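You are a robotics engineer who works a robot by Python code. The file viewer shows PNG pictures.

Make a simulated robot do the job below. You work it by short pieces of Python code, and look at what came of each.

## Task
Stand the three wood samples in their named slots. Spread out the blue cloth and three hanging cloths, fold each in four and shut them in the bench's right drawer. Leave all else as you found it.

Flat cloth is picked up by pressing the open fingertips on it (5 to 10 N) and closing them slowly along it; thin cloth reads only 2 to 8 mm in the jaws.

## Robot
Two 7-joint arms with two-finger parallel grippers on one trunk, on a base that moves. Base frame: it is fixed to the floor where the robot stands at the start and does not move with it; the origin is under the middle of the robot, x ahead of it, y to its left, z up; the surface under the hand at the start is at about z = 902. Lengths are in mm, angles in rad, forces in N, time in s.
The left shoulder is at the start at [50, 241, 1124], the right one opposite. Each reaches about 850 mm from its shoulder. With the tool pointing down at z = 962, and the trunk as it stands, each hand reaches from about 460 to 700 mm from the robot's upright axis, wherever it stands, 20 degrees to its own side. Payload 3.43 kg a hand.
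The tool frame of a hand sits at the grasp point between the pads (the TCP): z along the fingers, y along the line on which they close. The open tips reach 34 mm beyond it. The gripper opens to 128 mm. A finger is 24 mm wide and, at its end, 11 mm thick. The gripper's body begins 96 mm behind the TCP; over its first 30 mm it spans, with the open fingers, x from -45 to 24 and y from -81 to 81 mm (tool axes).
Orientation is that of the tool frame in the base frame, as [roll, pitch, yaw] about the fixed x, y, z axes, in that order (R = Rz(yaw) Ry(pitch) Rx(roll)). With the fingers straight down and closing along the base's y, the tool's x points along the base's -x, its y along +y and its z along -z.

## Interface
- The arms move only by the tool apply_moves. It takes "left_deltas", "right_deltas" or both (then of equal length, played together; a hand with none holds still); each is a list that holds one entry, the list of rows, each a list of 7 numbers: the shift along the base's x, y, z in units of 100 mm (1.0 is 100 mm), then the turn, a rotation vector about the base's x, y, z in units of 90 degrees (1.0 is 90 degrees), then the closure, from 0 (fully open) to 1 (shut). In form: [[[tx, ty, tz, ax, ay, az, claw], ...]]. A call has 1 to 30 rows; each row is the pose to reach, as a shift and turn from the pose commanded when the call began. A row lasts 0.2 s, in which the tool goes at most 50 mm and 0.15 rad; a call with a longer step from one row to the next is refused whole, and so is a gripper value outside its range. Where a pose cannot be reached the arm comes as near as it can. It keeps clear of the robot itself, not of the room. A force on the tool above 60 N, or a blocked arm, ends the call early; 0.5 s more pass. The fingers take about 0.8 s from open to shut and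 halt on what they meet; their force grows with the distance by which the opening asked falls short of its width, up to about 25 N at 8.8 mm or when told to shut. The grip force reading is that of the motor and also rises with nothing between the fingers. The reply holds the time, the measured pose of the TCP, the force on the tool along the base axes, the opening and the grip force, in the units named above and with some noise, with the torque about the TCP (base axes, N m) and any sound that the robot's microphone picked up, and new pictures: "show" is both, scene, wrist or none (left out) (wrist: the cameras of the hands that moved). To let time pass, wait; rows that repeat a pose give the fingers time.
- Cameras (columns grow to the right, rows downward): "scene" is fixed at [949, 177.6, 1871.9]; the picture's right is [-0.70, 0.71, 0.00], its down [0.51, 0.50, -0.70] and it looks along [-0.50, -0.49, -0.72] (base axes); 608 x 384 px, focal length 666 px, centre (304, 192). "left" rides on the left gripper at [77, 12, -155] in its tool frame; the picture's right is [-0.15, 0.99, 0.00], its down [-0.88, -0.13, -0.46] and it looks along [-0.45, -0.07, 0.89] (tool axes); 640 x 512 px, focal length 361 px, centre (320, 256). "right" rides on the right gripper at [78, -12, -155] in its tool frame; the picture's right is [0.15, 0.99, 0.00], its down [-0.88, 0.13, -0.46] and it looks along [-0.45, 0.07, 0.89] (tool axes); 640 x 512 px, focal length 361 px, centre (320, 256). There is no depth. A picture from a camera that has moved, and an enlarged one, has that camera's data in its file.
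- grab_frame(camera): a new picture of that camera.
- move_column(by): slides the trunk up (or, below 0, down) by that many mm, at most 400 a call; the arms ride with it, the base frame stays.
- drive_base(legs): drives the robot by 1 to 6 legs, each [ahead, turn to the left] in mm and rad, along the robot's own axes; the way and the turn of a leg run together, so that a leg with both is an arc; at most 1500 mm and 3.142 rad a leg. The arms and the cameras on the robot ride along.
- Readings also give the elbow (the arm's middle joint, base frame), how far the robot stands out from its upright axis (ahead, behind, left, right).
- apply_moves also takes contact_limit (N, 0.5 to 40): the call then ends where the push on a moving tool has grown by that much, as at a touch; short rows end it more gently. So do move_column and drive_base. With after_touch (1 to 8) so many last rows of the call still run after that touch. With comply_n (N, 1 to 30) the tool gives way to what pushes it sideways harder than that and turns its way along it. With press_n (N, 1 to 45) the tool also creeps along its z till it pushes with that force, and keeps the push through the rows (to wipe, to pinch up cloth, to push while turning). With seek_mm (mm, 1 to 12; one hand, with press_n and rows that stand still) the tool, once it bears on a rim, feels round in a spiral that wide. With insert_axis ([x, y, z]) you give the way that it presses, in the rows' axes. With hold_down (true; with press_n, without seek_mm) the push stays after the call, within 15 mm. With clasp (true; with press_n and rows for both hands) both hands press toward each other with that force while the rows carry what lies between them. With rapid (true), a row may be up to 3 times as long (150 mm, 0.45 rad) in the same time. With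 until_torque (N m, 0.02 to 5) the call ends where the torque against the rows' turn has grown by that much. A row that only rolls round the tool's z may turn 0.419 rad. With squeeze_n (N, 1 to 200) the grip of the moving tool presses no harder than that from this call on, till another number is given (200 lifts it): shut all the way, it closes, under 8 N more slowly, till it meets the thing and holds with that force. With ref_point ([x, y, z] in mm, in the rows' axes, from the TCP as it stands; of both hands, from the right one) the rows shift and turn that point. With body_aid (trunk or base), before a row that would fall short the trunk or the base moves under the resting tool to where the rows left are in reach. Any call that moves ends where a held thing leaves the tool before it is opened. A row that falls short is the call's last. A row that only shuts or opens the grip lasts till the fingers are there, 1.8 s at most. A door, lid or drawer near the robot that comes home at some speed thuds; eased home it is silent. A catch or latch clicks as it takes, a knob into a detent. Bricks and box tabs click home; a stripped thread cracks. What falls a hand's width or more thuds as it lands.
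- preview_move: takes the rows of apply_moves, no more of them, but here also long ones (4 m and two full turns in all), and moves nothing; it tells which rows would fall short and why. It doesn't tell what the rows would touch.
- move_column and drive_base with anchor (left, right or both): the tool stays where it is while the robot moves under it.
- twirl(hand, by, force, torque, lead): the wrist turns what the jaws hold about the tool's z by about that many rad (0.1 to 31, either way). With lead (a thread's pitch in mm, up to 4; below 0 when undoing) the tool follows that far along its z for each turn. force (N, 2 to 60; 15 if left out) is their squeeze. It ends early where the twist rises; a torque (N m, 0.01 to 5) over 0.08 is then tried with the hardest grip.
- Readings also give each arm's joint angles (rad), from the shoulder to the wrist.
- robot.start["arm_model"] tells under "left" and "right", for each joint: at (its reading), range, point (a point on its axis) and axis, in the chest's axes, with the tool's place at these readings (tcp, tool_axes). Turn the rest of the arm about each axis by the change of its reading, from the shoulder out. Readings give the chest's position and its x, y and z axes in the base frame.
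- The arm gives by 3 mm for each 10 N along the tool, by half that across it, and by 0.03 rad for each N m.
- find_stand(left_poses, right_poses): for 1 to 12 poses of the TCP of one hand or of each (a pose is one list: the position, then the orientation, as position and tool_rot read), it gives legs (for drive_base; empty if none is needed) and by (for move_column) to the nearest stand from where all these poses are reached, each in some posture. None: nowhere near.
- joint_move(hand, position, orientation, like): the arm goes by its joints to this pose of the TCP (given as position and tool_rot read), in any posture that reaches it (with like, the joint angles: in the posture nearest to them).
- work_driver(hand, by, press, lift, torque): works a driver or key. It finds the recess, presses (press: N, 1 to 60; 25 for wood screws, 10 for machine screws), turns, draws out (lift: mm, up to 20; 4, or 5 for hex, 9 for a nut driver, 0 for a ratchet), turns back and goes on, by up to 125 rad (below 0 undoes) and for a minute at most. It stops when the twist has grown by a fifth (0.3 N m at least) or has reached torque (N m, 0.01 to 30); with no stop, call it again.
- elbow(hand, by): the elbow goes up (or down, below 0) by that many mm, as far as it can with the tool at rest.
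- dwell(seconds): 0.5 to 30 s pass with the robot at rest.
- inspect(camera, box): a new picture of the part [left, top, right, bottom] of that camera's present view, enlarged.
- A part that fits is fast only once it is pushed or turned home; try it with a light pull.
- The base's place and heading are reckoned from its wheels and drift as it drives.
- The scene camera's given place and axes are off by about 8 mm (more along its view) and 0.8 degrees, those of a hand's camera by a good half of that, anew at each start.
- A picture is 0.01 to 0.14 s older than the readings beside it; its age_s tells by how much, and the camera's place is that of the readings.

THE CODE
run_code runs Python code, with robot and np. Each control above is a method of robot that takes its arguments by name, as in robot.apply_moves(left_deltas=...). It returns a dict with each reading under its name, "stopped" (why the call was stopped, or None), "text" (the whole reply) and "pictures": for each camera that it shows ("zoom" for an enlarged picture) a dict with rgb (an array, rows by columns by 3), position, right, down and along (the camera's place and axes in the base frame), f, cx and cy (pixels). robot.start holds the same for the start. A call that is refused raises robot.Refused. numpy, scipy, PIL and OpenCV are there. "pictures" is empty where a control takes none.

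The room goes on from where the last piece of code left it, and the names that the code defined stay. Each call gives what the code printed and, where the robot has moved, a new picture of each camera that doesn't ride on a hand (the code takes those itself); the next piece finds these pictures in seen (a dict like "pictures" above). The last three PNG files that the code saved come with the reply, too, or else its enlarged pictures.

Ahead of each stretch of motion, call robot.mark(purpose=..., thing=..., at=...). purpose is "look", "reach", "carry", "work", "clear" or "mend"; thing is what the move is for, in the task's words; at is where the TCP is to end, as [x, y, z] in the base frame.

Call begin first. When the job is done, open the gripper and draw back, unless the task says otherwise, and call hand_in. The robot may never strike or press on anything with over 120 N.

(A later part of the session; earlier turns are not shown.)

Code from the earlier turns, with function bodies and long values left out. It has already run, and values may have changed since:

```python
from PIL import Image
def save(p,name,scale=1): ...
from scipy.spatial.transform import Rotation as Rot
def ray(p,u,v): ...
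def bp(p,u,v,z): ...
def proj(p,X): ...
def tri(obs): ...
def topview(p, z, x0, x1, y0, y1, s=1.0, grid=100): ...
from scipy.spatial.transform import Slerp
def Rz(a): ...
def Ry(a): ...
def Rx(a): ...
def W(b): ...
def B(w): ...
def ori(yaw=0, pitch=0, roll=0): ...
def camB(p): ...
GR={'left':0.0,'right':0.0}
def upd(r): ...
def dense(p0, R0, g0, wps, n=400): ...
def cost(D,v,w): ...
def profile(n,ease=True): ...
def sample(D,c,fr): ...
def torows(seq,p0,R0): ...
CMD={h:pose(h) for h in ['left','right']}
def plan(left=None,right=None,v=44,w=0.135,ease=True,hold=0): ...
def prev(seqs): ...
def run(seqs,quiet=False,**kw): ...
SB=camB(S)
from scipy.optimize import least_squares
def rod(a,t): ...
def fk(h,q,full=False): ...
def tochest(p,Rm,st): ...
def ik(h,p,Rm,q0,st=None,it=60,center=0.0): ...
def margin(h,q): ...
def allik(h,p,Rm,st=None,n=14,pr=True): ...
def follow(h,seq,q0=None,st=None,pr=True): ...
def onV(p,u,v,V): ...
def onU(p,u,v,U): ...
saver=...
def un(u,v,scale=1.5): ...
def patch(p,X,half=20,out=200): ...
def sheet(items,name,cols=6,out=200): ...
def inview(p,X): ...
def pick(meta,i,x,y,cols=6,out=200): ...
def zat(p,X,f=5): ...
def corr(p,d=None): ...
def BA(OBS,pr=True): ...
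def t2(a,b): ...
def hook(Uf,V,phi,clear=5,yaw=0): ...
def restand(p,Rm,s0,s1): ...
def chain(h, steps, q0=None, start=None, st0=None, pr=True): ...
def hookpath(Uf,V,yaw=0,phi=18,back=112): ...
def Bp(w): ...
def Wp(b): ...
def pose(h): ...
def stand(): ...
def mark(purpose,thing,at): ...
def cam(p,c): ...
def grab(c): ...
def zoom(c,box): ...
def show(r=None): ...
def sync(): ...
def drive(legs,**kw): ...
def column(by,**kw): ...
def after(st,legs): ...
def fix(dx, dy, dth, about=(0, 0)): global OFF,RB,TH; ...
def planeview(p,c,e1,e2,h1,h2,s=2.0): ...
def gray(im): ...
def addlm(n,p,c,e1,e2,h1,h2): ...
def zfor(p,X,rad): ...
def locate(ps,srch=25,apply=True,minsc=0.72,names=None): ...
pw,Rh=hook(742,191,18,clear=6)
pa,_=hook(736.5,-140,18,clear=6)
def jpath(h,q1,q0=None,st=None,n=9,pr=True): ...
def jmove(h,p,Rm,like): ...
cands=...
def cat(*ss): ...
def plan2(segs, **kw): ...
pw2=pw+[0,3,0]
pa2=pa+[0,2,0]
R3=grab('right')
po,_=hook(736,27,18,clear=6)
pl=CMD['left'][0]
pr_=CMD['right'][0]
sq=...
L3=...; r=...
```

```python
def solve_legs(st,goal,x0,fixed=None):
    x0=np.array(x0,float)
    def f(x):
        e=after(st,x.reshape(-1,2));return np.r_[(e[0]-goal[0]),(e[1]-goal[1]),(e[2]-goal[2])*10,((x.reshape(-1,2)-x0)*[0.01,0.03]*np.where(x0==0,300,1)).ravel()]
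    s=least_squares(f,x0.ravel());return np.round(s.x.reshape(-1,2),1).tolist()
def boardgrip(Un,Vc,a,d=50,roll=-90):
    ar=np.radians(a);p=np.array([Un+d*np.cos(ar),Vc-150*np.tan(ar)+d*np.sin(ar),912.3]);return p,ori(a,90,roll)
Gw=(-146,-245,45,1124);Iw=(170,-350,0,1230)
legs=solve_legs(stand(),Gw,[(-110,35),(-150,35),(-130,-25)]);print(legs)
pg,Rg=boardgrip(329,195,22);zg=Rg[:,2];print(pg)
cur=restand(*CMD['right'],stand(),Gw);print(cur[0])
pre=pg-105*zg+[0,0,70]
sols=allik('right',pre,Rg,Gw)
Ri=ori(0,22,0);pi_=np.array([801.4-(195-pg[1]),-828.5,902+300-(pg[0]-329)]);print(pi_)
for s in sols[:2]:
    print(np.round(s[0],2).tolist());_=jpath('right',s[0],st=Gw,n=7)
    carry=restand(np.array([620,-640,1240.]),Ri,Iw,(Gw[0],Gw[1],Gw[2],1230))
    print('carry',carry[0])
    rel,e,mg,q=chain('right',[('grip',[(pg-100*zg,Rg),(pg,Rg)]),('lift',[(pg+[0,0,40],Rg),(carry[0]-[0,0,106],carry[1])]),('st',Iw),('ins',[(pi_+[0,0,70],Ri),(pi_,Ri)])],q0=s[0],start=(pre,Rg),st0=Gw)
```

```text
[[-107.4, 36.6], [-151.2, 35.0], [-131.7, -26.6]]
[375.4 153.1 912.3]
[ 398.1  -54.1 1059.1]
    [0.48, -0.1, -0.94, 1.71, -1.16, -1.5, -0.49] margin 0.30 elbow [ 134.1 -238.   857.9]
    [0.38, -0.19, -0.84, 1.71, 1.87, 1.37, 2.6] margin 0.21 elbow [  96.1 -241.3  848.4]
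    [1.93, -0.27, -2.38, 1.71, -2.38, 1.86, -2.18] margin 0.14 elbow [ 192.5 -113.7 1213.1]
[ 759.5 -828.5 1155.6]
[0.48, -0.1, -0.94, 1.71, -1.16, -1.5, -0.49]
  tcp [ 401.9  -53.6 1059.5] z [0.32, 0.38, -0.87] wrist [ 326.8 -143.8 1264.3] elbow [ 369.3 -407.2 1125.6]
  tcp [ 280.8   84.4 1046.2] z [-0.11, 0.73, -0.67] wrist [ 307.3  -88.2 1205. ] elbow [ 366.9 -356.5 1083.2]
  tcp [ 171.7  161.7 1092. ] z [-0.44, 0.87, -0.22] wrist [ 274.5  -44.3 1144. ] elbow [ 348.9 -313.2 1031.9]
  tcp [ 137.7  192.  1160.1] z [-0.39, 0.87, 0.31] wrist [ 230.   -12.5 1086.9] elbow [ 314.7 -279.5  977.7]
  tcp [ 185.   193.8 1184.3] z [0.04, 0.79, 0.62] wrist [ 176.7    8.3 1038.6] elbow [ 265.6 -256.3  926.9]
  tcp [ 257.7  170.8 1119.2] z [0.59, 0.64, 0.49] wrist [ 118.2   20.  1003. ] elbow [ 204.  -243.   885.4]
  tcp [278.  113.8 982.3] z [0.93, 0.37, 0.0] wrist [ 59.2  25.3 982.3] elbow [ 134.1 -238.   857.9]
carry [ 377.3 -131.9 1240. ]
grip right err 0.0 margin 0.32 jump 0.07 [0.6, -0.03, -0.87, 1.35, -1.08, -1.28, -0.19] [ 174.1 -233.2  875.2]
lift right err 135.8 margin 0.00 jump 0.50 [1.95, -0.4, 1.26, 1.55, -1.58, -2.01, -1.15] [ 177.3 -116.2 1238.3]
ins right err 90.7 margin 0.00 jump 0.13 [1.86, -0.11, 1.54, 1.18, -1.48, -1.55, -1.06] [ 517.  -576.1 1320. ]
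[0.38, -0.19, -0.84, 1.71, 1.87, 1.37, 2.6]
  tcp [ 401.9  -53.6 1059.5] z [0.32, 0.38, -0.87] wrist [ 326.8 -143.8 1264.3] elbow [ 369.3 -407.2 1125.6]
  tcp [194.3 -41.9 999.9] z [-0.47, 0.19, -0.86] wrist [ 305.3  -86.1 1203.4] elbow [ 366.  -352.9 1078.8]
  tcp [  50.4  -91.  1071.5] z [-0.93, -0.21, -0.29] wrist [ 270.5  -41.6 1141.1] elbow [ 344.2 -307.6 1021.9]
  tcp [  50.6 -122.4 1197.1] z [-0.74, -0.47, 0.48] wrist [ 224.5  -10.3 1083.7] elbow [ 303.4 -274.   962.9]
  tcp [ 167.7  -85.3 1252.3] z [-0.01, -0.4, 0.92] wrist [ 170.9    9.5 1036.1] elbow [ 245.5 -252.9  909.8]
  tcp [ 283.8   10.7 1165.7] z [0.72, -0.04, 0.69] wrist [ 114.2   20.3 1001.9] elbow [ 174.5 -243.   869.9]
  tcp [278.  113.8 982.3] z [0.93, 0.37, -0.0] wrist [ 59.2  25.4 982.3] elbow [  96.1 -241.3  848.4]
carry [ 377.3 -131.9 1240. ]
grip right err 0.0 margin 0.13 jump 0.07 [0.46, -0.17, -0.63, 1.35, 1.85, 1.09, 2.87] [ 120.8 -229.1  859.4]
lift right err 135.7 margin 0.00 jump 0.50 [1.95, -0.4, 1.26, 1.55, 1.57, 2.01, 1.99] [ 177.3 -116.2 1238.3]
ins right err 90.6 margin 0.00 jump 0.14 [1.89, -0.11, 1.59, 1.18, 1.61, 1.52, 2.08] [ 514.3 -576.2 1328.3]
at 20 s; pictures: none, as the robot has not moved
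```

```python
import io,contextlib
def pvrel(h,rel,step=(110,0.35)):
    # preview a list of poses (given for the present stand), subdivided
    seq=[];p,Rm=CMD[h]
    for w in rel:
        n=int(max(np.linalg.norm(w[0]-p)/step[0],Rot.from_matrix(w[1]@Rm.T).magnitude()/step[1]))+1
        sl=Slerp([0,1],Rot.from_matrix(np.array([Rm,w[1]])))
        seq+=[(p+(w[0]-p)*k/n,sl(k/n).as_matrix(),GR[h]) for k in range(1,n+1)];p,Rm=w[0],w[1]
    with contextlib.redirect_stdout(io.StringIO()): r=prev({h:seq})
    return '%d: %s'%(len(seq),r['text'][:230])
for roll,r2 in [(-90,0),(90,180)]:
  for G in [(-200,-60,10,1124),(-200,-60,10,1230),(-190,-130,20,1230),(-220,60,0,1230),(-146,-245,45,1230)]:
    pg,Rg=boardgrip(329,195,22,roll=roll);zg=Rg[:,2];Ri=ori(0,22,r2)
    carry=restand(np.array([640,-640,1240.]),Ri,Iw,G)
    mid=(pg-105*zg+[60,-100,120],Slerp([0,1],Rot.from_matrix([restand(*CMD['right'],stand(),G)[1],Rg]))(0.7).as_matrix())
    rel,e,mg,q=chain('right',[('st',G),('pre',[mid,(pg-100*zg,Rg)]),('grip',[(pg,Rg)]),('lift',[(pg+[0,0,40],Rg),carry]),('st',Iw),('ins',[(pi_+[0,0,70],Ri),(pi_,Ri)])],pr=False)
    print(roll,G,'err %.0f mg %.2f'%(e,mg),np.round(q,2).tolist(),'\n    ',pvrel('right',rel))
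```

```text
-90 (-200, -60, 10, 1124) err 12 mg 0.00 [1.9, 1.04, -1.6, 1.18, -1.57, 1.49, -3.0] 
     18: right hand would fall short: row 4, 6, 7, 8, 10, 11, 12, 13, 14, 15, 16, 17, 18 (row 4: the arm would meet the other arm; short by 36.0 mm and 0.192 rad; another posture of the arm reaches the last pose; with body_aid the robot lo
-90 (-200, -60, 10, 1230) err 68 mg 0.00 [1.9, 1.04, -1.6, 1.18, -1.57, 1.49, -3.0] 
     18: right hand would fall short: row 6, 7, 8, 9, 17, 18 (row 6: the arm would meet the robot's body; short by 68.0 mm and 0.227 rad; another posture of the arm reaches the last pose; with body_aid the robot looks for a place from whic
-90 (-190, -130, 20, 1230) err 37 mg 0.00 [1.9, 1.04, -1.6, 1.18, -1.57, 1.49, -3.0] 
     18: right hand would fall short: row 6, 7, 8, 11, 12, 13, 14, 17, 18 (row 6: the arm would meet the robot's body; short by 42.0 mm and 0.14 rad; another posture of the arm reaches the last pose; with body_aid the robot looks for a pla
-90 (-220, 60, 0, 1230) err 112 mg 0.00 [1.9, 1.04, -1.6, 1.18, -1.57, 1.49, -3.0] 
     18: right hand would fall short: row 5, 6, 7, 8, 9, 17, 18 (row 5: joint 3, 5 at its end (1 is at the shoulder); short by 82.0 mm and 0.279 rad; another posture of the arm reaches the last pose; with body_aid the robot looks for a pla
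-90 (-146, -245, 45, 1230) err 12 mg 0.00 [1.9, 1.04, -1.6, 1.18, -1.57, 1.49, -3.0] 
     17: right hand would fall short: row 10, 11, 12, 13, 14, 15, 16, 17 (row 10: the arm would meet the other arm; short by 18.0 mm and 0.07 rad; another posture of the arm reaches the last pose; with body_aid the robot looks for a place 
90 (-200, -60, 10, 1124) err 8 mg 0.00 [1.99, 1.04, -1.75, 1.17, -1.5, 1.44, 0.13] 
     18: right hand would fall short: row 4, 5, 6, 7, 8, 9, 10, 11, 12, 13, 14, 15, 16, 17, 18 (row 4: the arm would meet the other arm; short by 21.0 mm and 0.105 rad; another posture of the arm reaches the last pose; with body_aid the ro
90 (-200, -60, 10, 1230) err 132 mg 0.00 [1.99, 1.04, -1.75, 1.17, -1.5, 1.44, 0.13] 
     18: right hand would fall short: row 4, 5, 6, 7, 8, 9, 10, 11, 12, 13, 14, 15, 16, 17, 18 (row 4: joint 5 at its end (1 is at the shoulder); short by 49.0 mm and 0.227 rad; another posture of the arm reaches the last pose; with body_a
90 (-190, -130, 20, 1230) err 60 mg 0.00 [1.99, 1.04, -1.75, 1.17, -1.5, 1.44, 0.13] 
     18: right hand would fall short: row 4, 5, 6, 7, 8, 9, 10, 11, 12, 13, 14, 15, 16, 17, 18 (row 4: joint 5 at its end (1 is at the shoulder); short by 57.0 mm and 0.297 rad; another posture of the arm reaches the last pose; with body_a
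90 (-220, 60, 0, 1230) err 276 mg 0.00 [1.97, 1.04, -1.71, 1.17, -1.51, 1.45, 0.13] 
     18: right hand would fall short: row 4, 5, 6, 7, 8, 9, 10, 11, 12, 13, 14, 15, 16, 17, 18 (row 4: joint 5 at its end (1 is at the shoulder); short by 8.0 mm and 0.035 rad; another posture of the arm reaches the last pose; with body_ai
90 (-146, -245, 45, 1230) err 21 mg 0.00 [1.99, 1.04, -1.75, 1.17, -1.5, 1.44, 0.13] 
     18: right hand would fall short: row 4, 5, 6, 7, 8, 11, 12, 13, 14, 15, 16, 17, 18 (row 4: joint 5 at its end (1 is at the shoulder); short by 20.0 mm and 0.175 rad; another posture of the arm reaches the last pose; with body_aid the
at 20 s; pictures: scene
```

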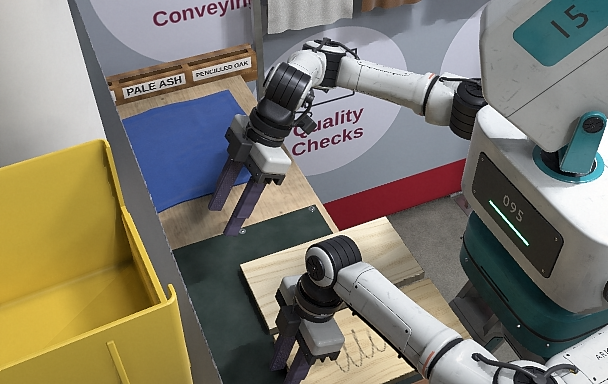

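```python
pl=CMD['left'][0]
sq=plan(left=[(pl+[8,2,35],Rh),([630,150,1030],ori(-15,38)),([590,270,1085],ori(-38,68))])
follow('left',sq['left']);r=prev(sq)
if 'every row' in r['text']:
    mark('clear','pencilled oak sample',[590,270,1085]);r=run(sq)
    L4=grab('left');saver(L4,'a.png')
```

```text
left err 14.4 margin 0.00 jump 0.25 [1.77, 1.59, -1.58, 2.28, -1.58, 0.54, -3.0] [ 175.3  571.2 1127.8]
11 rows: left hand would fall short: row 11 (row 11: joint 7 at its end (1 is at the shoulder); short by 6.0 mm and 0.035 rad; another posture of the arm reaches the last pose; with body_aid the robot looks for a place from which the rows are in reach)
at 20 s; pictures: scene
```

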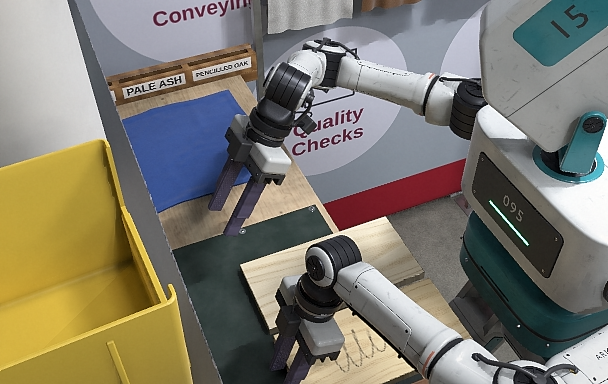

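```python
sq=plan(left=[(pl+[8,2,35],Rh),([620,140,1030],ori(-18,38,-15)),([560,240,1085],ori(-50,68,-30))])
follow('left',sq['left']);r=prev(sq)
if 'every row' in r['text']:
    mark('clear','pencilled oak sample',[560,240,1085]);r=run(sq)
    L4=grab('left');saver(L4,'a.png')
```

```text
left err 2.6 margin 0.00 jump 0.29 [1.97, 1.6, -1.78, 2.25, -1.1, 0.58, -3.0] [ 172.3  571.4 1125.6]
11 rows: every row is in reach
left p [ 560.1  240.7 1085.3] z [0.597, -0.708, -0.378] y [0.542, 0.703, -0.461] F [ 0.7 -1.3  0.1] w 36.0 gf 0.1 
    q [1.68, 1.58, -1.49, 2.23, -1.09, 0.58, -3.01] elb [ 172.9  573.2 1127. ]
right p [ 630.1 -229.9 1060.3] z [0.495, 0.043, -0.868] y [-0.084, 0.996, 0.001] F [ 0.7 -2.6 -2.3] w 56.1 gf 0.1 
    q [1.53, 0.93, -1.04, 1.92, -1.83, 1.7, -2.33] elb [ 357.2 -456.2 1126. ]
stand [ 110.2   19.7    0.  1123.6] out [550.0, 280.0, 610.0, 550.0] t 22.4
at 22 s; pictures: scene, a.png
```

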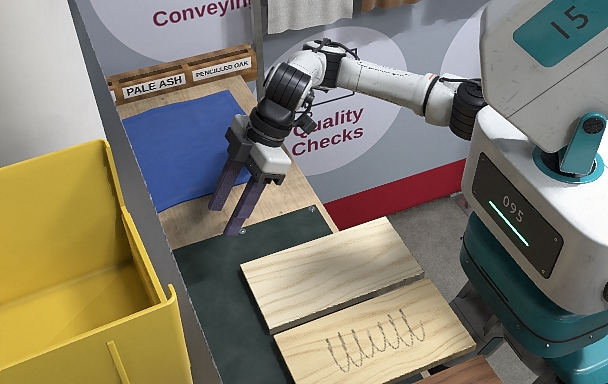

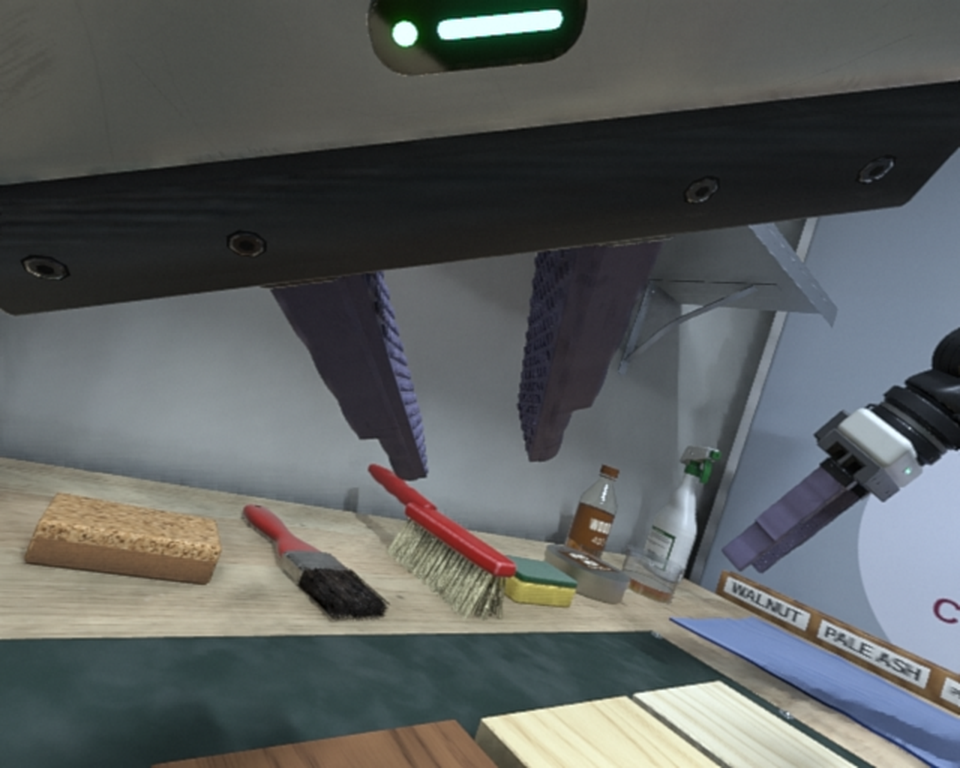

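```python
Sn=grab('scene');q=zoom('left',[60,270,260,400]);saver(q,'a.png',2,1.5)
o1,d1=ray(Sn,72,5);_,d2=ray(Sn,219,380);n=np.cross(d1,d2)
for u,v in [(835,312),(833,324),(778,226)]:
    o,d=ray(L4,*un(u,v));X=o+d*((o1-o)@n)/(d@n);print(X)
print('back',bp(L4,*un(640,280),X[2]-20))
```

```text
[ 789.1 -672.1 1461.1]
[ 787.2 -674.7 1439.6]
[ 787.4 -373.7 1472. ]
back [1110.  -538.4 1452. ]
at 22 s; pictures: a.png
```

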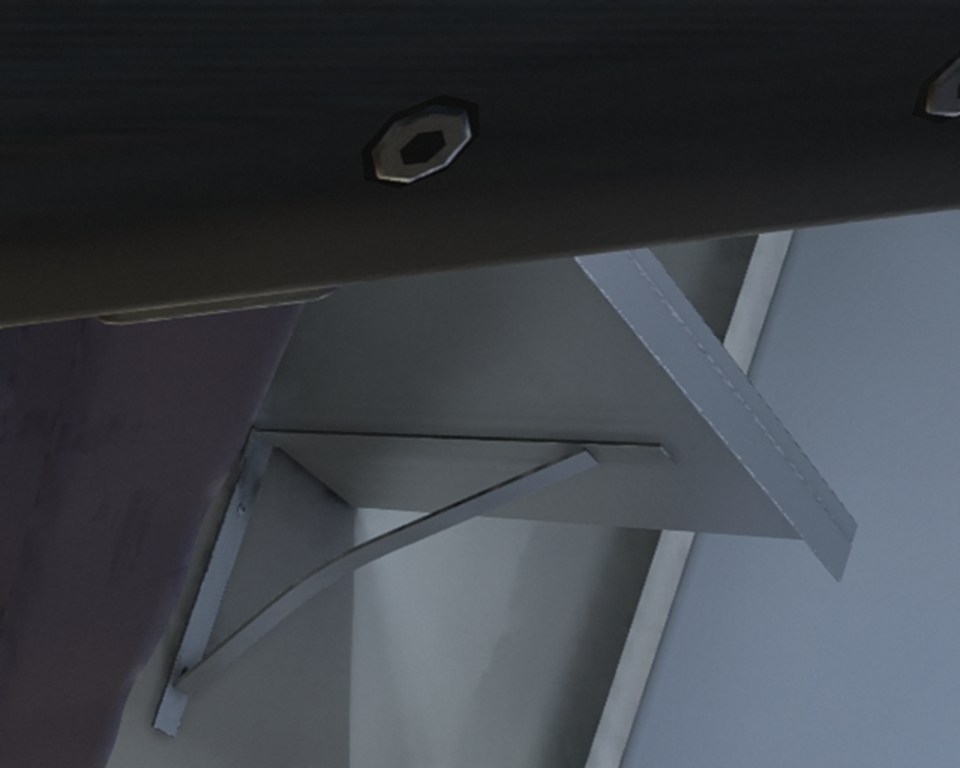

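```python
import re,time
def fails(t):
    m=re.search(r'fall short: row ([\d, ]+) \((.*?);',t);return ('OK' if 'every row' in t else (m.group(1)+' | '+m.group(2) if m else t))
def torel(steps):
    st=stand();rel=[]
    for nm,a in steps:
        if nm=='st': st=a
        else: rel+=[restand(w[0],w[1],st,stand()) for w in a]
    return rel
t0=time.time()
for G in [(-272,105,30),(-230,60,20),(-194,200,0),(-200,120,5),(-235,-114,55),(-260,-30,35)]:
  for z in (1124,1230):
    Gs=(*G,z);out=[]
    for roll,r2 in [(-90,0),(90,180)]:
        pg,Rg=boardgrip(329,195,22,roll=roll);zg=Rg[:,2];Ri=ori(0,22,r2)
        carry=restand(np.array([640,-680,1240.]),Ri,Iw,Gs)
        rel=torel([('st',Gs),('pre',[(pg-100*zg+[20,0,80],Rg),(pg-100*zg,Rg),(pg,Rg),(pg+[0,0,40],Rg),carry]),('st',Iw),('ins',[(pi_+[0,0,70],Ri),(pi_,Ri)])])
        t=pvrel('right',rel);out.append(t[:3]+' '+fails(t))
    print(Gs,*out,sep='\n     ')
print(time.time()-t0)
```

```text
(-272, 105, 30, 1124)
     17: 4, 5, 6, 7, 8, 9, 10, 16, 17 | row 4: joint 3, 5 at its end (1 is at the shoulder)
     18: 5, 6, 7, 8, 9, 10, 11, 12, 13, 14, 15, 16, 17, 18 | row 5: the arm would meet the robot's body
(-272, 105, 30, 1230)
     17: 4, 5, 6, 7, 8, 9, 10, 16, 17 | row 4: joint 3, 5 at its end (1 is at the shoulder)
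     18: 6, 7, 8, 9, 10, 11, 12, 13, 14, 15, 16, 17, 18 | row 6: the arm would meet the robot's body
(-230, 60, 20, 1124)
     18: 6, 7, 8, 9, 10, 17, 18 | row 6: joint 3, 5 at its end (1 is at the shoulder)
     18: 5, 6, 7, 8, 9, 10, 11, 12, 13, 15, 16, 17, 18 | row 5: joint 5 at its end (1 is at the shoulder)
(-230, 60, 20, 1230)
     18: 5, 6, 7, 8, 9, 10, 11, 17, 18 | row 5: joint 3, 5 at its end (1 is at the shoulder)
     18: 4, 5, 6, 7, 8, 9, 10, 11, 12, 13, 14, 15, 16, 17, 18 | row 4: joint 5 at its end (1 is at the shoulder)
(-194, 200, 0, 1124)
     18: 5, 6, 7, 8, 9, 10, 11, 17, 18 | row 5: joint 3, 5 at its end (1 is at the shoulder)
     17: 5, 6, 7, 8, 9, 10, 11, 12, 13, 14, 15, 16, 17 | row 5: the arm would meet the robot's body
(-194, 200, 0, 1230)
     18: 4, 5, 6, 7, 8, 9, 10, 11, 17, 18 | row 4: joint 3, 5 at its end (1 is at the shoulder)
     17: 9, 10, 11, 12, 13, 14, 15, 16, 17 | row 9: the arm would meet the robot's body
(-200, 120, 5, 1124)
     18: 5, 6, 7, 8, 9, 10, 17, 18 | row 5: joint 3, 5 at its end (1 is at the shoulder)
     17: 4, 5, 6, 7, 8, 9, 10, 11, 12, 13, 14, 15, 16, 17 | row 4: joint 5 at its end (1 is at the shoulder)
(-200, 120, 5, 1230)
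     18: 5, 6, 7, 8, 9, 10, 11, 17, 18 | row 5: joint 3, 5 at its end (1 is at the shoulder)
     17: 4, 5, 6, 7, 8, 9, 10, 11, 12, 13, 14, 15, 16, 17 | row 4: the arm would meet the robot's body
(-235, -114, 55, 1124)
     16: 6, 7, 8, 15, 16 | row 6: joint 3, 5, 6 at its end (1 is at the shoulder)
     18: 5, 6, 7, 8, 9, 10, 11, 15, 16, 17, 18 | row 5: joint 5 at its end (1 is at the shoulder)
(-235, -114, 55, 1230)
     16: 5, 6, 7, 8, 9, 15, 16 | row 5: joint 3, 5, 6 at its end (1 is at the shoulder)
     18: 4, 5, 6, 7, 8, 9, 10, 11, 12, 13, 15, 16, 17, 18 | row 4: joint 5 at its end (1 is at the shoulder)
(-260, -30, 35, 1124)
     17: 5, 6, 7, 8, 9, 16, 17 | row 5: joint 3, 5 at its end (1 is at the shoulder)
     18: 4, 5, 6, 7, 8, 9, 10, 11, 15, 16, 17, 18 | row 4: joint 5 at its end (1 is at the shoulder)
(-260, -30, 35, 1230)
     17: 5, 6, 7, 8, 9, 16, 17 | row 5: joint 3, 5 at its end (1 is at the shoulder)
     18: 4, 5, 6, 7, 8, 9, 10, 11, 12, 13, 15, 16, 17, 18 | row 4: joint 5 at its end (1 is at the shoulder)
7.793402671813965
at 22 s; pictures: scene
```

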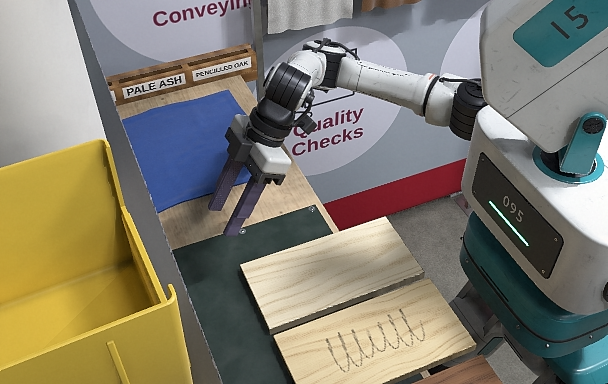

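```python
Image.fromarray(np.hstack([topview(Sn,0,-1100,500,-1000,600,0.4,grid=200),topview(corr(SB),0,-1100,500,-1000,600,0.4,grid=200)])).save('a.png')
pg,Rg=boardgrip(329,195,22);zg=Rg[:,2];Ri=ori(0,22,0)
for G in [(-200,-110,25,1124),(-220,-60,20,1124),(-190,-180,35,1124)]:
    print(G,solve_legs(stand(),G,[(-100,35),(-240,-10)]),restand(*CMD['right'],stand(),G)[0])
    for nm,p in [('pre',pg-100*zg+[0,0,100]),('grip',pg)]:
        print(' ',nm);sols=allik('right',p,Rg,G,n=10)
print('insert');_=allik('right',pi_+[0,0,70],Ri,Iw)
```

```text
(-200, -110, 25, 1124) [[-104.2, 28.0], [-234.9, -3.0]] [ 376.6 -116.7 1060.4]
  pre
    [0.59, 0.07, -1.08, 1.97, -0.84, -1.44, -0.55] margin 0.47 elbow [ 112.3 -233.9  871.3]
    [0.29, -0.14, -0.83, 1.97, 2.12, 1.14, 2.36] margin 0.26 elbow [  13.4 -211.1  836.1]
    [2.09, -0.23, -2.38, 1.97, -2.58, 1.72, -2.13] margin 0.17 elbow [ 151.9 -117.7 1260.5]
  grip
    [0.94, 0.17, -1.46, 1.49, -0.63, -1.35, 0.06] margin 0.58 elbow [ 188.3 -232.8  942.8]
    [0.55, 0.02, -0.94, 1.48, -0.98, -1.03, -0.25] margin 0.42 elbow [  98.3 -226.5  864.9]
    [0.33, -0.2, -0.61, 1.49, 1.93, 0.75, 2.7] margin 0.20 elbow [  17.8 -193.1  843.9]
    [1.71, -0.19, -2.52, 1.49, -2.86, 1.51, -2.2] margin 0.00 elbow [ 190.4 -115.8 1150.3]
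(-220, -60, 20, 1124) [[-110.6, 13.6], [-230.7, 6.4]] [ 353.8 -117.  1060.4]
  pre
    [0.69, 0.21, -1.16, 2.04, -0.7, -1.44, -0.46] margin 0.47 elbow [ 115.4 -243.9  892.8]
    [0.25, -0.11, -0.77, 2.04, 2.25, 1.03, 2.27] margin 0.29 elbow [ -23.6 -195.1  829.9]
    [2.13, -0.19, -2.43, 2.04, -2.68, 1.67, -2.08] margin 0.13 elbow [ 133.3 -111.  1270. ]
  grip
    [0.99, 0.24, -1.53, 1.54, -0.6, -1.29, 0.12] margin 0.64 elbow [ 168.7 -232.5  956.8]
    [0.49, 0.04, -0.87, 1.54, -0.96, -0.9, -0.32] margin 0.45 elbow [  57.9 -213.9  856.8]
    [0.28, -0.2, -0.54, 1.54, 2.03, 0.61, 2.58] margin 0.20 elbow [ -20.  -167.4  839.2]
(-190, -180, 35, 1124) [[-110.8, 42.6], [-256.1, -7.6]] [ 379.   -86.5 1060.4]
  pre
    [0.56, -0.02, -0.98, 1.85, -0.96, -1.46, -0.56] margin 0.38 elbow [ 119.1 -230.6  867.7]
    [0.38, -0.17, -0.81, 1.85, 2.03, 1.25, 2.45] margin 0.24 elbow [  54.  -223.7  847.1]
    [2.05, -0.22, -2.38, 1.85, -2.48, 1.75, -2.18] margin 0.19 elbow [ 167.3 -126.9 1248.8]
  grip
    [0.9, 0.15, -1.36, 1.39, -0.67, -1.41, 0.04] margin 0.55 elbow [ 206.  -231.1  935.1]
    [0.41, -0.19, -0.59, 1.39, 1.87, 0.89, 2.8] margin 0.20 elbow [  59.4 -213.6  853.2]
    [1.67, -0.15, -2.49, 1.39, -2.78, 1.55, -2.26] margin 0.07 elbow [ 205.6 -126.4 1139.1]
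insert
    [2.05, 0.94, -1.65, 1.01, 1.62, -1.61, 0.07] margin 0.40 elbow [ 396.8 -829.7 1321.1]
    [2.1, -0.05, 1.74, 1.01, 1.36, 1.52, 2.19] margin 0.36 elbow [ 489.4 -596.6 1384.6]
    [2.06, -0.05, 1.66, 1.01, -1.7, -1.56, -0.96] margin 0.35 elbow [ 495.1 -595.  1374.3]
    [-0.76, 2.29, 0.83, 1.01, 2.03, -1.39, 0.01] margin 0.28 elbow [ 378.5 -814.7 1376.2]
    [-0.58, 2.54, 0.17, 1.01, -0.52, 1.17, 2.94] margin 0.02 elbow [ 377.8 -763.2 1435. ]
at 22 s; pictures: a.png
```

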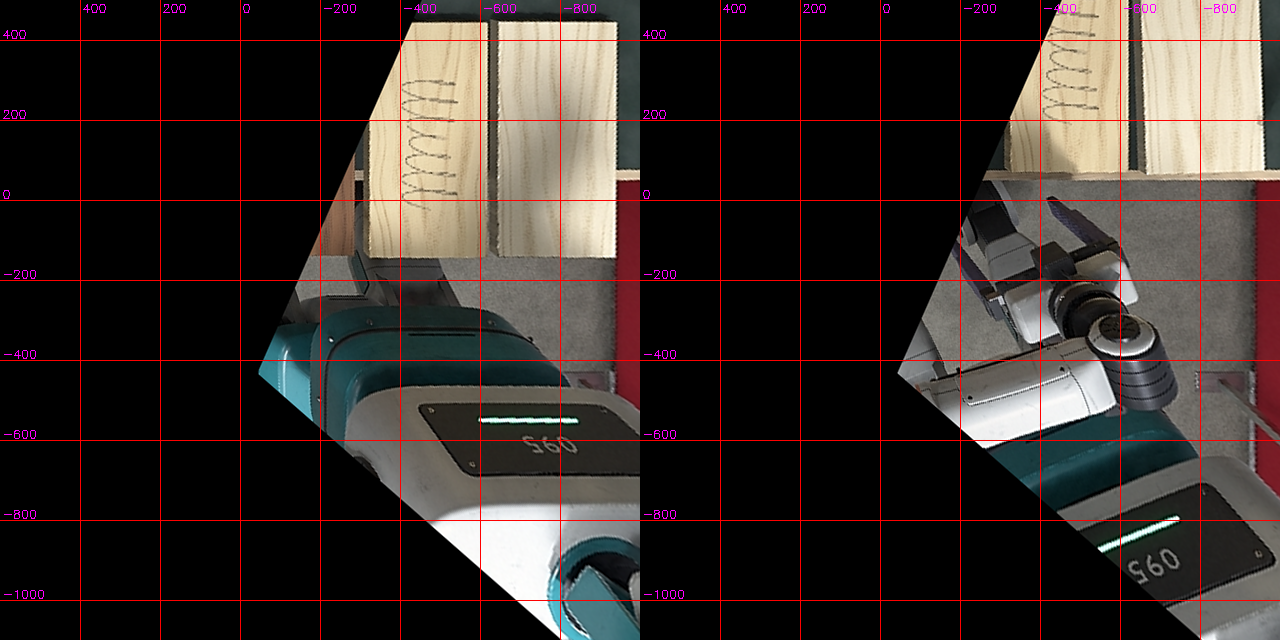

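```python
mark('reach','walnut sample',[377,-117,1060])
r=drive([(-104,28),(-235,-3)])
R4=grab('right');L4=grab('left');saver(R4,'a.png');saver(L4,'b.png')
locate([R4,L4],apply=False)
```

```text
left p [ 117.1  282.1 1085.3] z [0.843, -0.384, -0.378] y [0.188, 0.867, -0.461] F [-0.2 -1.3  2.2] w 36.0 gf 0.1 
    q [1.68, 1.58, -1.49, 2.24, -1.1, 0.57, -3.0] elb [-375.5  418.5 1127. ]
right p [ 381.2 -112.4 1060.3] z [0.434, 0.251, -0.865] y [-0.504, 0.864, -0.001] F [ 1.4 -1.  -2.2] w 56.1 gf 0.0 
    q [1.53, 0.93, -1.04, 1.92, -1.83, 1.7, -2.33] elb [ 231.5 -434.5 1126. ]
stand [-197.3 -107.1   25.4 1123.5] out [550.0, 280.0, 610.0, 550.0] t 26.1
drift [0.13, 3.0, -0.33] [('scrFL', 'r', 0.94, [7.8, 0.0]), ('scrFR', 'l', 0.86, [5.7, 5.3]), ('scrFL', 'l', 0.86, [-2.7, 0.6]), ('scrBL', 'l', 0.91, [-0.4, -1.8]), ('labA2', 'l', 0.98, [0.5, -1.4]), ('labW1', 'l', 0.98, [0.2, -2.0]), ('labW2', 'l', 0.97, [0.0, -2.3])]
at 26 s; pictures: scene, a.png, b.png
```

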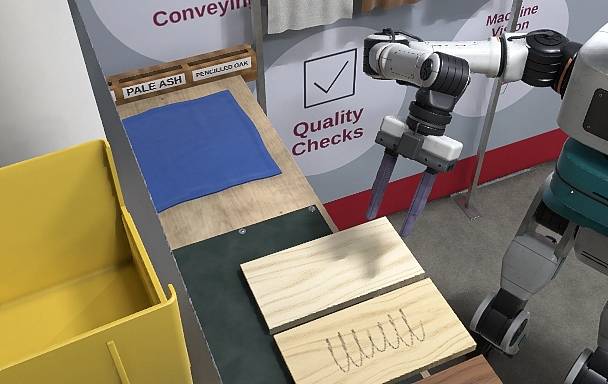

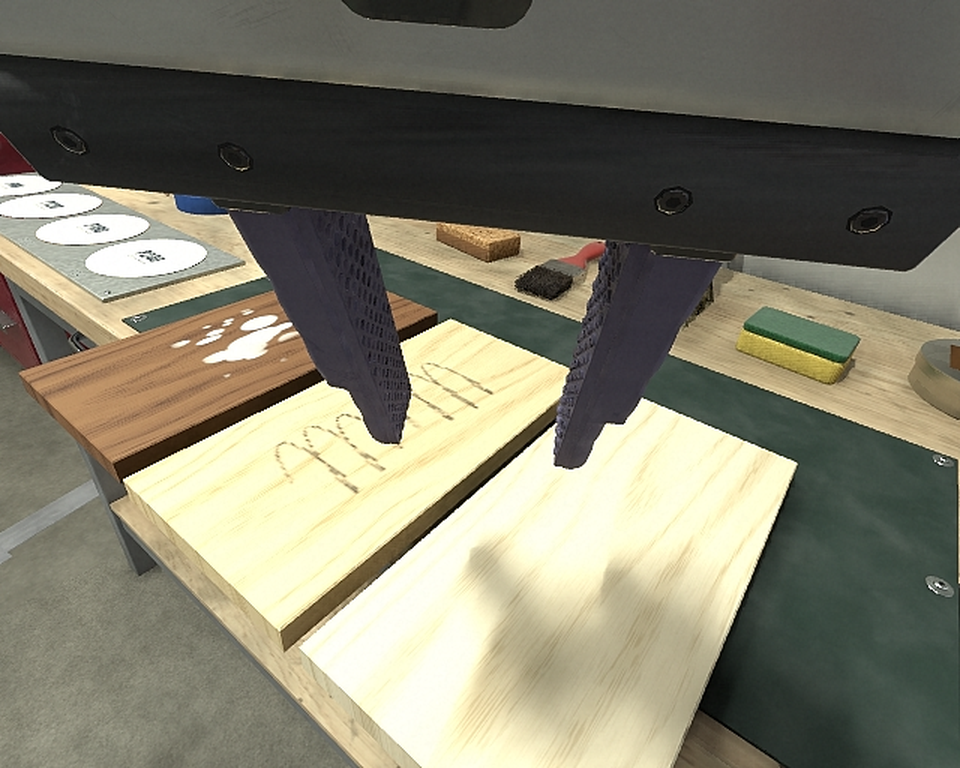

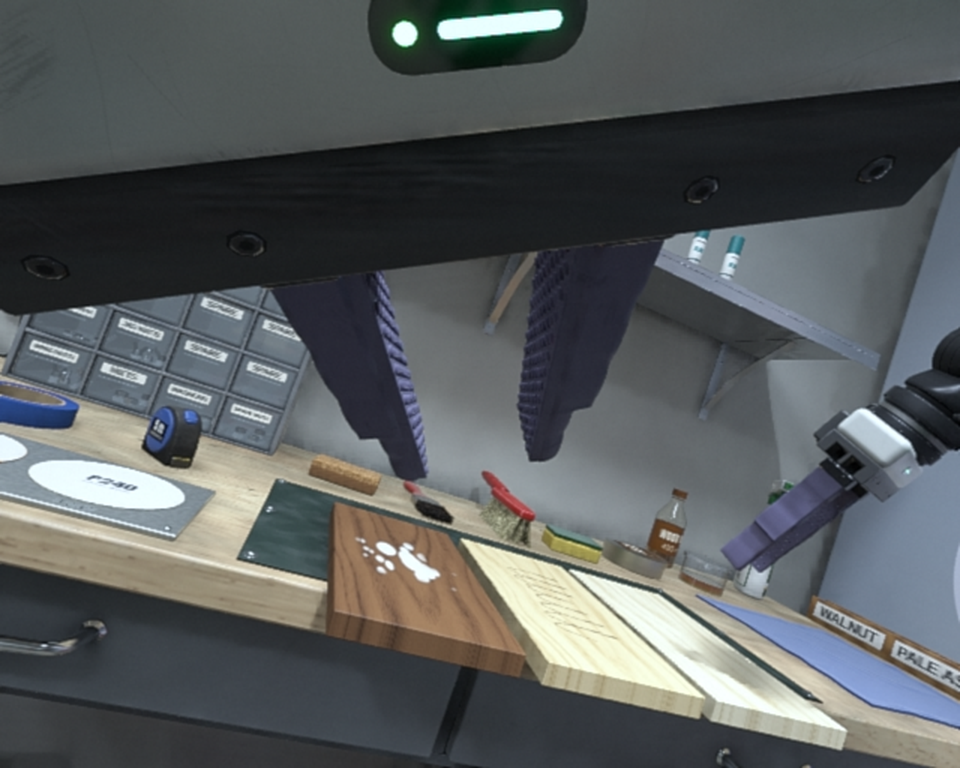

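```python
Image.fromarray(topview(R4,920.5,280,680,-330,300,1.8,grid=50)).save('a.png')
pre=pg-100*zg+[0,0,30]
qe,e,el=ik('right',pre,Rg,[0.95,0.2,-1.46,1.7,-0.63,-1.35,0.0]);print(np.round(qe,2).tolist(),e,el)
jp=jpath('right',qe,n=9)
for n in (16,24):
    jp=jpath('right',qe,n=n,pr=False)
    seq=[(p,Rm,0.5) for p,Rm in jp[1:]]+[(pg,Rg,0.5)]
    prev({'right':seq})
```

```text
[0.86, 0.22, -1.5, 1.87, -0.7, -1.65, -0.1] 0.000455441786289869 [ 183.2 -248.2  924.5]
  tcp [ 383.1 -110.9 1060.2] z [0.43, 0.25, -0.86] wrist [ 280.6 -170.3 1264.3] elbow [ 233.6 -432.9 1125.5]
  tcp [ 328.3   11.6 1036.2] z [0.2, 0.61, -0.77] wrist [ 280.6 -131.2 1218. ] elbow [ 243.4 -407.4 1105.3]
  tcp [ 260.1  104.2 1045.1] z [-0.05, 0.85, -0.53] wrist [ 271.8  -95.5 1170.3] elbow [ 248.9 -382.  1082.1]
  tcp [ 210.1  163.6 1078.4] z [-0.19, 0.96, -0.19] wrist [ 254.4  -63.9 1122.9] elbow [ 249.8 -357.1 1056.7]
  tcp [ 197.   194.4 1113.6] z [-0.13, 0.98, 0.15] wrist [ 228.9  -36.6 1077.4] elbow [ 245.9 -333.  1029.8]
  tcp [ 219.4  203.1 1125.1] z [0.1, 0.92, 0.38] wrist [ 196.   -13.9 1035.4] elbow [ 237.2 -309.8 1002.4]
  tcp [ 258.   193.4 1096.4] z [0.43, 0.8, 0.42] wrist [156.7   4.3 998.1] elbow [ 223.7 -287.9  975.1]
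  tcp [ 286.1  164.7 1029.1] z [0.74, 0.62, 0.26] wrist [112.2  17.9 966.8] elbow [ 205.6 -267.3  948.9]
  tcp [282.6 115.7 942.3] z [0.93, 0.37, -0.0] wrist [ 63.9  27.2 942.3] elbow [ 183.2 -248.2  924.5]
16 rows: right hand would fall short: row 11, 12, 13, 14 (row 11: the arm would meet the robot's body; short by 4.0 mm and 0.785 rad; another posture of the arm reaches the last pose; with body_aid the robot looks for a place from which the rows are in reach)
24 rows: right hand would fall short: row 16, 17, 18, 19, 20, 21 (row 16: the arm would meet the robot's body; short by 2.0 mm and 0.995 rad; another posture of the arm reaches the last pose; with body_aid the robot looks for a place from which the rows are in reach)
at 26 s; pictures: scene, a.png
```

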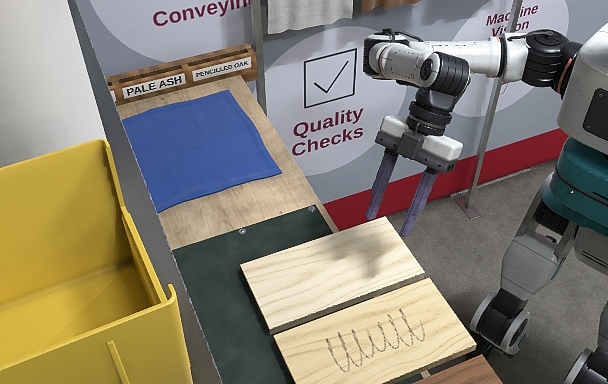

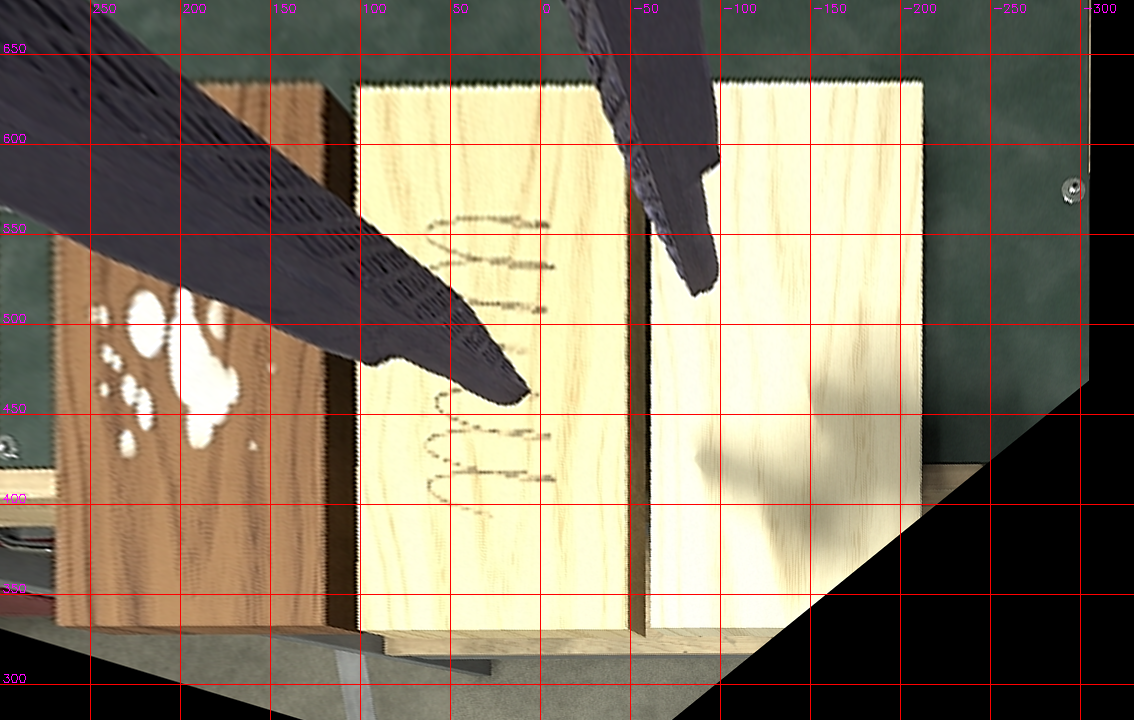

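```python
pre=pg-100*zg+[0,0,65]
qe,e,el=ik('right',pre,Rg,[0.8,0.15,-1.3,1.85,-0.75,-1.5,-0.2]);print(np.round(qe,2).tolist(),e,el)
_=jpath('right',qe,n=9)
mark('reach','walnut sample',pre)
try:
    r=jmove('right',pre,Rg,qe)
    R5=grab('right');saver(R5,'a.png',3)
except robot.Refused as e: print('refused',e)
```

```text
[0.77, 0.19, -1.33, 1.94, -0.75, -1.59, -0.29] 0.01310298489358809 [ 164.5 -246.7  904.8]
  tcp [ 383.1 -110.9 1060.2] z [0.43, 0.25, -0.86] wrist [ 280.6 -170.3 1264.3] elbow [ 233.6 -432.9 1125.5]
  tcp [ 326.    12.8 1039.3] z [0.2, 0.61, -0.76] wrist [ 278.2 -131.6 1219.8] elbow [ 243.6 -406.5 1103. ]
  tcp [ 254.1  105.3 1053.2] z [-0.06, 0.86, -0.51] wrist [ 267.4  -96.6 1174.6] elbow [ 248.6 -380.3 1077. ]
  tcp [ 199.9  162.4 1093.6] z [-0.21, 0.97, -0.16] wrist [ 248.5  -65.6 1130.5] elbow [ 248.3 -354.8 1048.6]
  tcp [ 184.3  189.  1138. ] z [-0.16, 0.96, 0.21] wrist [ 222.3  -38.8 1089.1] elbow [ 242.4 -330.4 1018.6]
  tcp [ 207.4  193.4 1158.8] z [0.08, 0.89, 0.45] wrist [ 189.5  -16.3 1051.9] elbow [ 230.9 -307.1  988.3]
  tcp [ 250.   182.  1136.8] z [0.42, 0.76, 0.49] wrist [ 151.3    2.1 1020.2] elbow [ 213.8 -285.4  958.5]
  tcp [ 283.3  156.5 1070.4] z [0.74, 0.59, 0.32] wrist [108.9  16.5 995.1] elbow [ 191.5 -265.3  930.3]
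  tcp [282.6 115.7 977.3] z [0.93, 0.37, -0.0] wrist [ 63.9  27.2 977.3] elbow [ 164.5 -246.7  904.8]
left p [ 117.   281.9 1085.4] z [0.843, -0.384, -0.378] y [0.188, 0.867, -0.461] F [ 1.5 -2.  -0.4] w 36.0 gf 0.0 
    q [1.68, 1.58, -1.49, 2.24, -1.1, 0.57, -3.0] elb [-375.5  418.5 1127. ]
right p [282.7 115.1 977.2] z [0.927, 0.375, 0.004] y [0.003, 0.003, -1.0] F [ 3.9 -2.5 -3. ] w 56.1 gf 0.1 
    q [1.19, 0.21, -1.72, 1.93, -0.42, -1.82, 0.07] elb [ 225.2 -225.1 1006. ]
stand [-197.5 -107.2   25.4 1123.4] out [570.0, 280.0, 610.0, 340.0] t 31.2
at 31 s; pictures: scene, a.png
```

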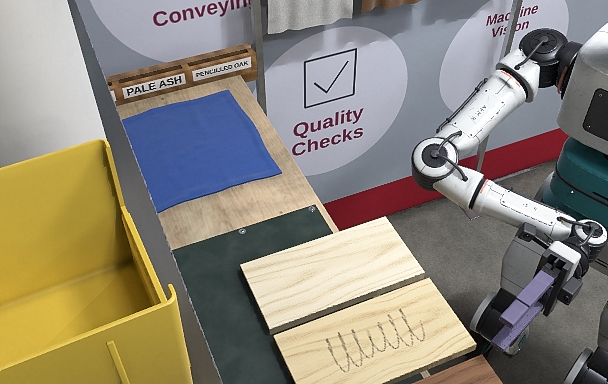

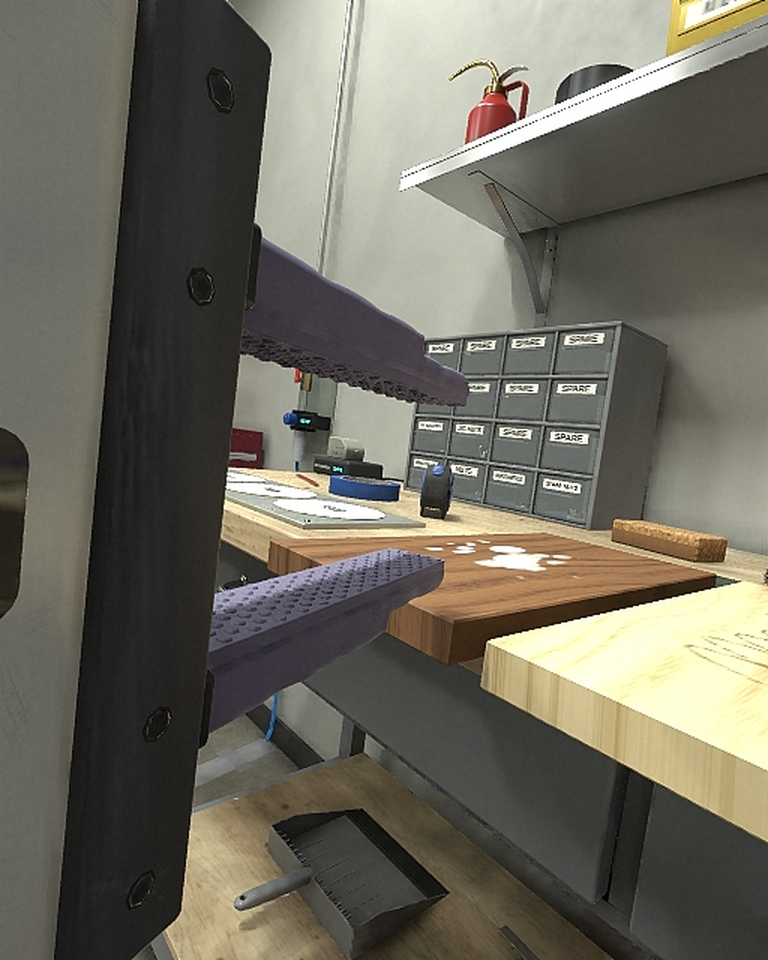

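```python
items=[]
for k,X in [('wNR',[331,120,920.5]),('wNL',[331,270,920.5]),('wFR',[631,120,920.5]),('oNL',[329,101,920.5])]:
    q=zat(R5,X,5);items.append((k,q,X,16*q['f']/R5['f']))
for k,X in [('wNR',[331,120,920.5]),('wNL',[331,270,920.5]),('wFR',[631,120,920.5]),('oNL',[329,101,920.5])]:
    items.append((k,R4,X,12))
meta4=sheet(items,'a.png',cols=4,out=300)
Gs=stand();Gh=(*Gs[:3],1230)
Iw=(170,-350,0,1230)
for cp in ([640,-620,1240.],[640,-720,1240.]):
    carry=restand(np.array(cp),Ri,Iw,Gh);print(carry[0])
    steps=[('pre',[(pg-100*zg,Rg),(pg,Rg)]),('st',Gh),('lift',[carry]),('st',Iw),('ins',[(pi_+[0,0,70],Ri),(pi_,Ri)])]
    chain('right',steps);print(pvrel('right',torel(steps)))
```

```text
[ 342.9 -149.7 1240. ]
pre right err 0.0 margin 0.22 jump 0.08 [0.98, 0.19, -1.52, 1.51, -0.59, -1.39, 0.1] [ 200.4 -229.9  953.4]
lift right err 155.4 margin 0.00 jump 0.74 [1.94, -0.4, 1.26, 1.41, -1.52, -2.01, -1.0] [ 151.7  -93.7 1340.4]
ins right err 98.3 margin 0.00 jump 0.12 [1.85, -0.11, 1.53, 1.18, -1.47, -1.56, -1.06] [ 517.7 -576.2 1317.6]
12: every row is in reach
[ 385.7 -240.  1240. ]
pre right err 0.0 margin 0.22 jump 0.08 [0.98, 0.19, -1.52, 1.51, -0.59, -1.39, 0.1] [ 200.4 -229.9  953.4]
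lift right err 75.6 margin 0.00 jump 0.41 [1.81, -0.4, 1.11, 1.68, -1.48, -2.01, -1.23] [ 160.7  -88.3 1308.6]
ins right err 0.0 margin 0.00 jump 0.14 [1.88, -0.11, 1.57, 1.18, -1.51, -1.53, -1.06] [ 515.5 -576.  1324.8]
11: every row is in reach
at 31 s; pictures: scene, a.png
```

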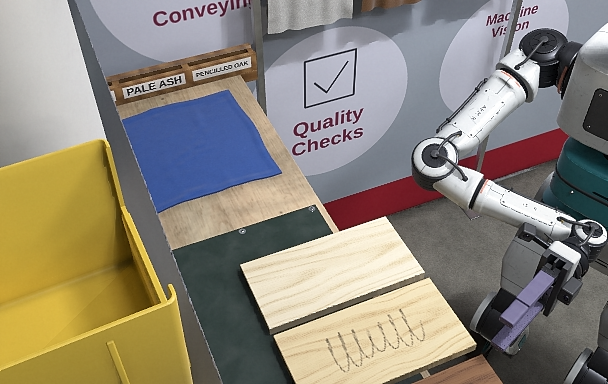

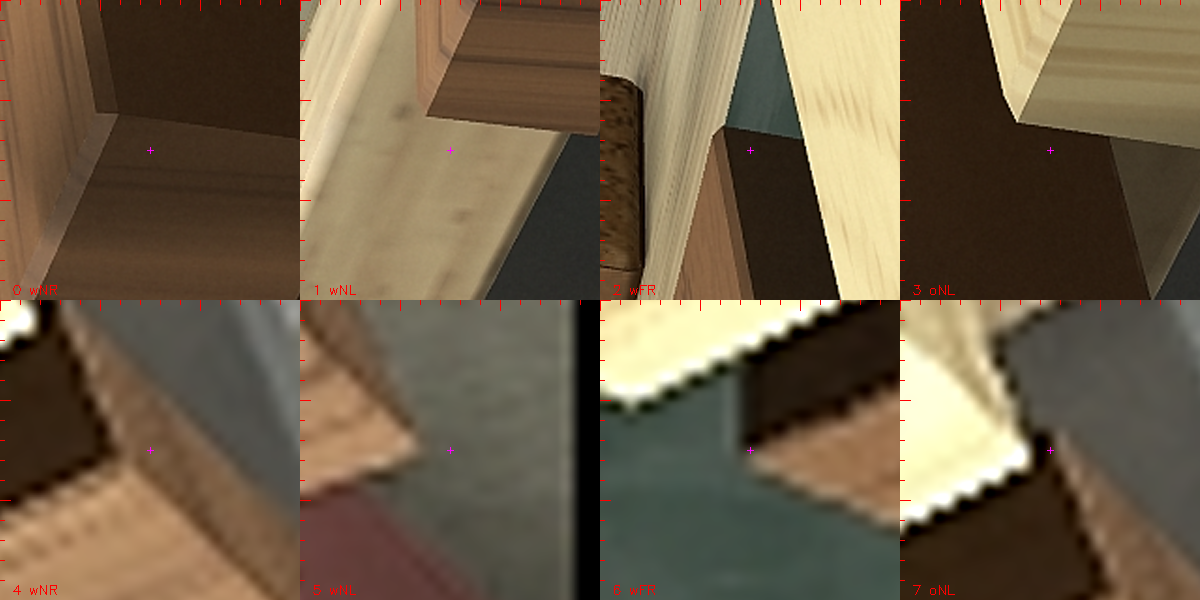

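```python
def t4(meta,a,b,cols=4,out=300):
    X,e=tri([pick(meta,*a,cols=cols,out=out),pick(meta,*b,cols=cols,out=out)]);return X
wNR=t4(meta4,(0,100,112),(4,122,462));wNL=t4(meta4,(1,416,115),(5,421,447));wFR=t4(meta4,(2,713,125),(6,745,455));oNL=t4(meta4,(3,1003,120),(7,1032,455))
print(wNR,wNL,wFR,oNL)
```

```text
[332.  117.5 923.5] [330.9 262.4 924.5] [625.9 115.7 925.5] [329.3  98.9 923.1]
at 31 s; pictures: none, as the robot has not moved
```

```python
pg,Rg=boardgrip(331.5,193,22,d=48);pg[2]=913.5;zg=Rg[:,2];print(pg,'tip corner',pg+Rg@[12,0,34])
sq=plan(right=[(pg-97*zg+[0,0,8],Rg,0.5),(pg-60*zg,Rg,0.5),(pg,Rg,0.55)],v=30)
r=prev(sq)
if 'every row' in r['text']:
    mark('reach','walnut sample',pg);r=run(sq)
    R6=grab('right');saver(R6,'a.png',3,1.3)
```

```text
[376.  150.4 913.5] tip corner [412.  152.  913.5]
7 rows: every row is in reach
left p [ 117.   281.9 1085.3] z [0.843, -0.384, -0.378] y [0.188, 0.867, -0.461] F [ 0.9 -2.4 -0.8] w 36.0 gf 0.1 
    q [1.68, 1.58, -1.49, 2.24, -1.1, 0.57, -3.0] elb [-375.5  418.5 1127. ]
right p [375.9 149.7 913.3] z [0.927, 0.375, -0.002] y [-0.003, 0.002, -1.0] F [ 2.2 -4.2 -1.9] w 57.1 gf 0.1 
    q [1.16, 0.19, -1.74, 1.52, -0.43, -1.47, 0.26] elb [ 220.1 -220.7  997. ]
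stand [-197.5 -107.2   25.4 1123.4] out [660.0, 280.0, 610.0, 340.0] t 33.0
at 33 s; pictures: scene, a.png
```

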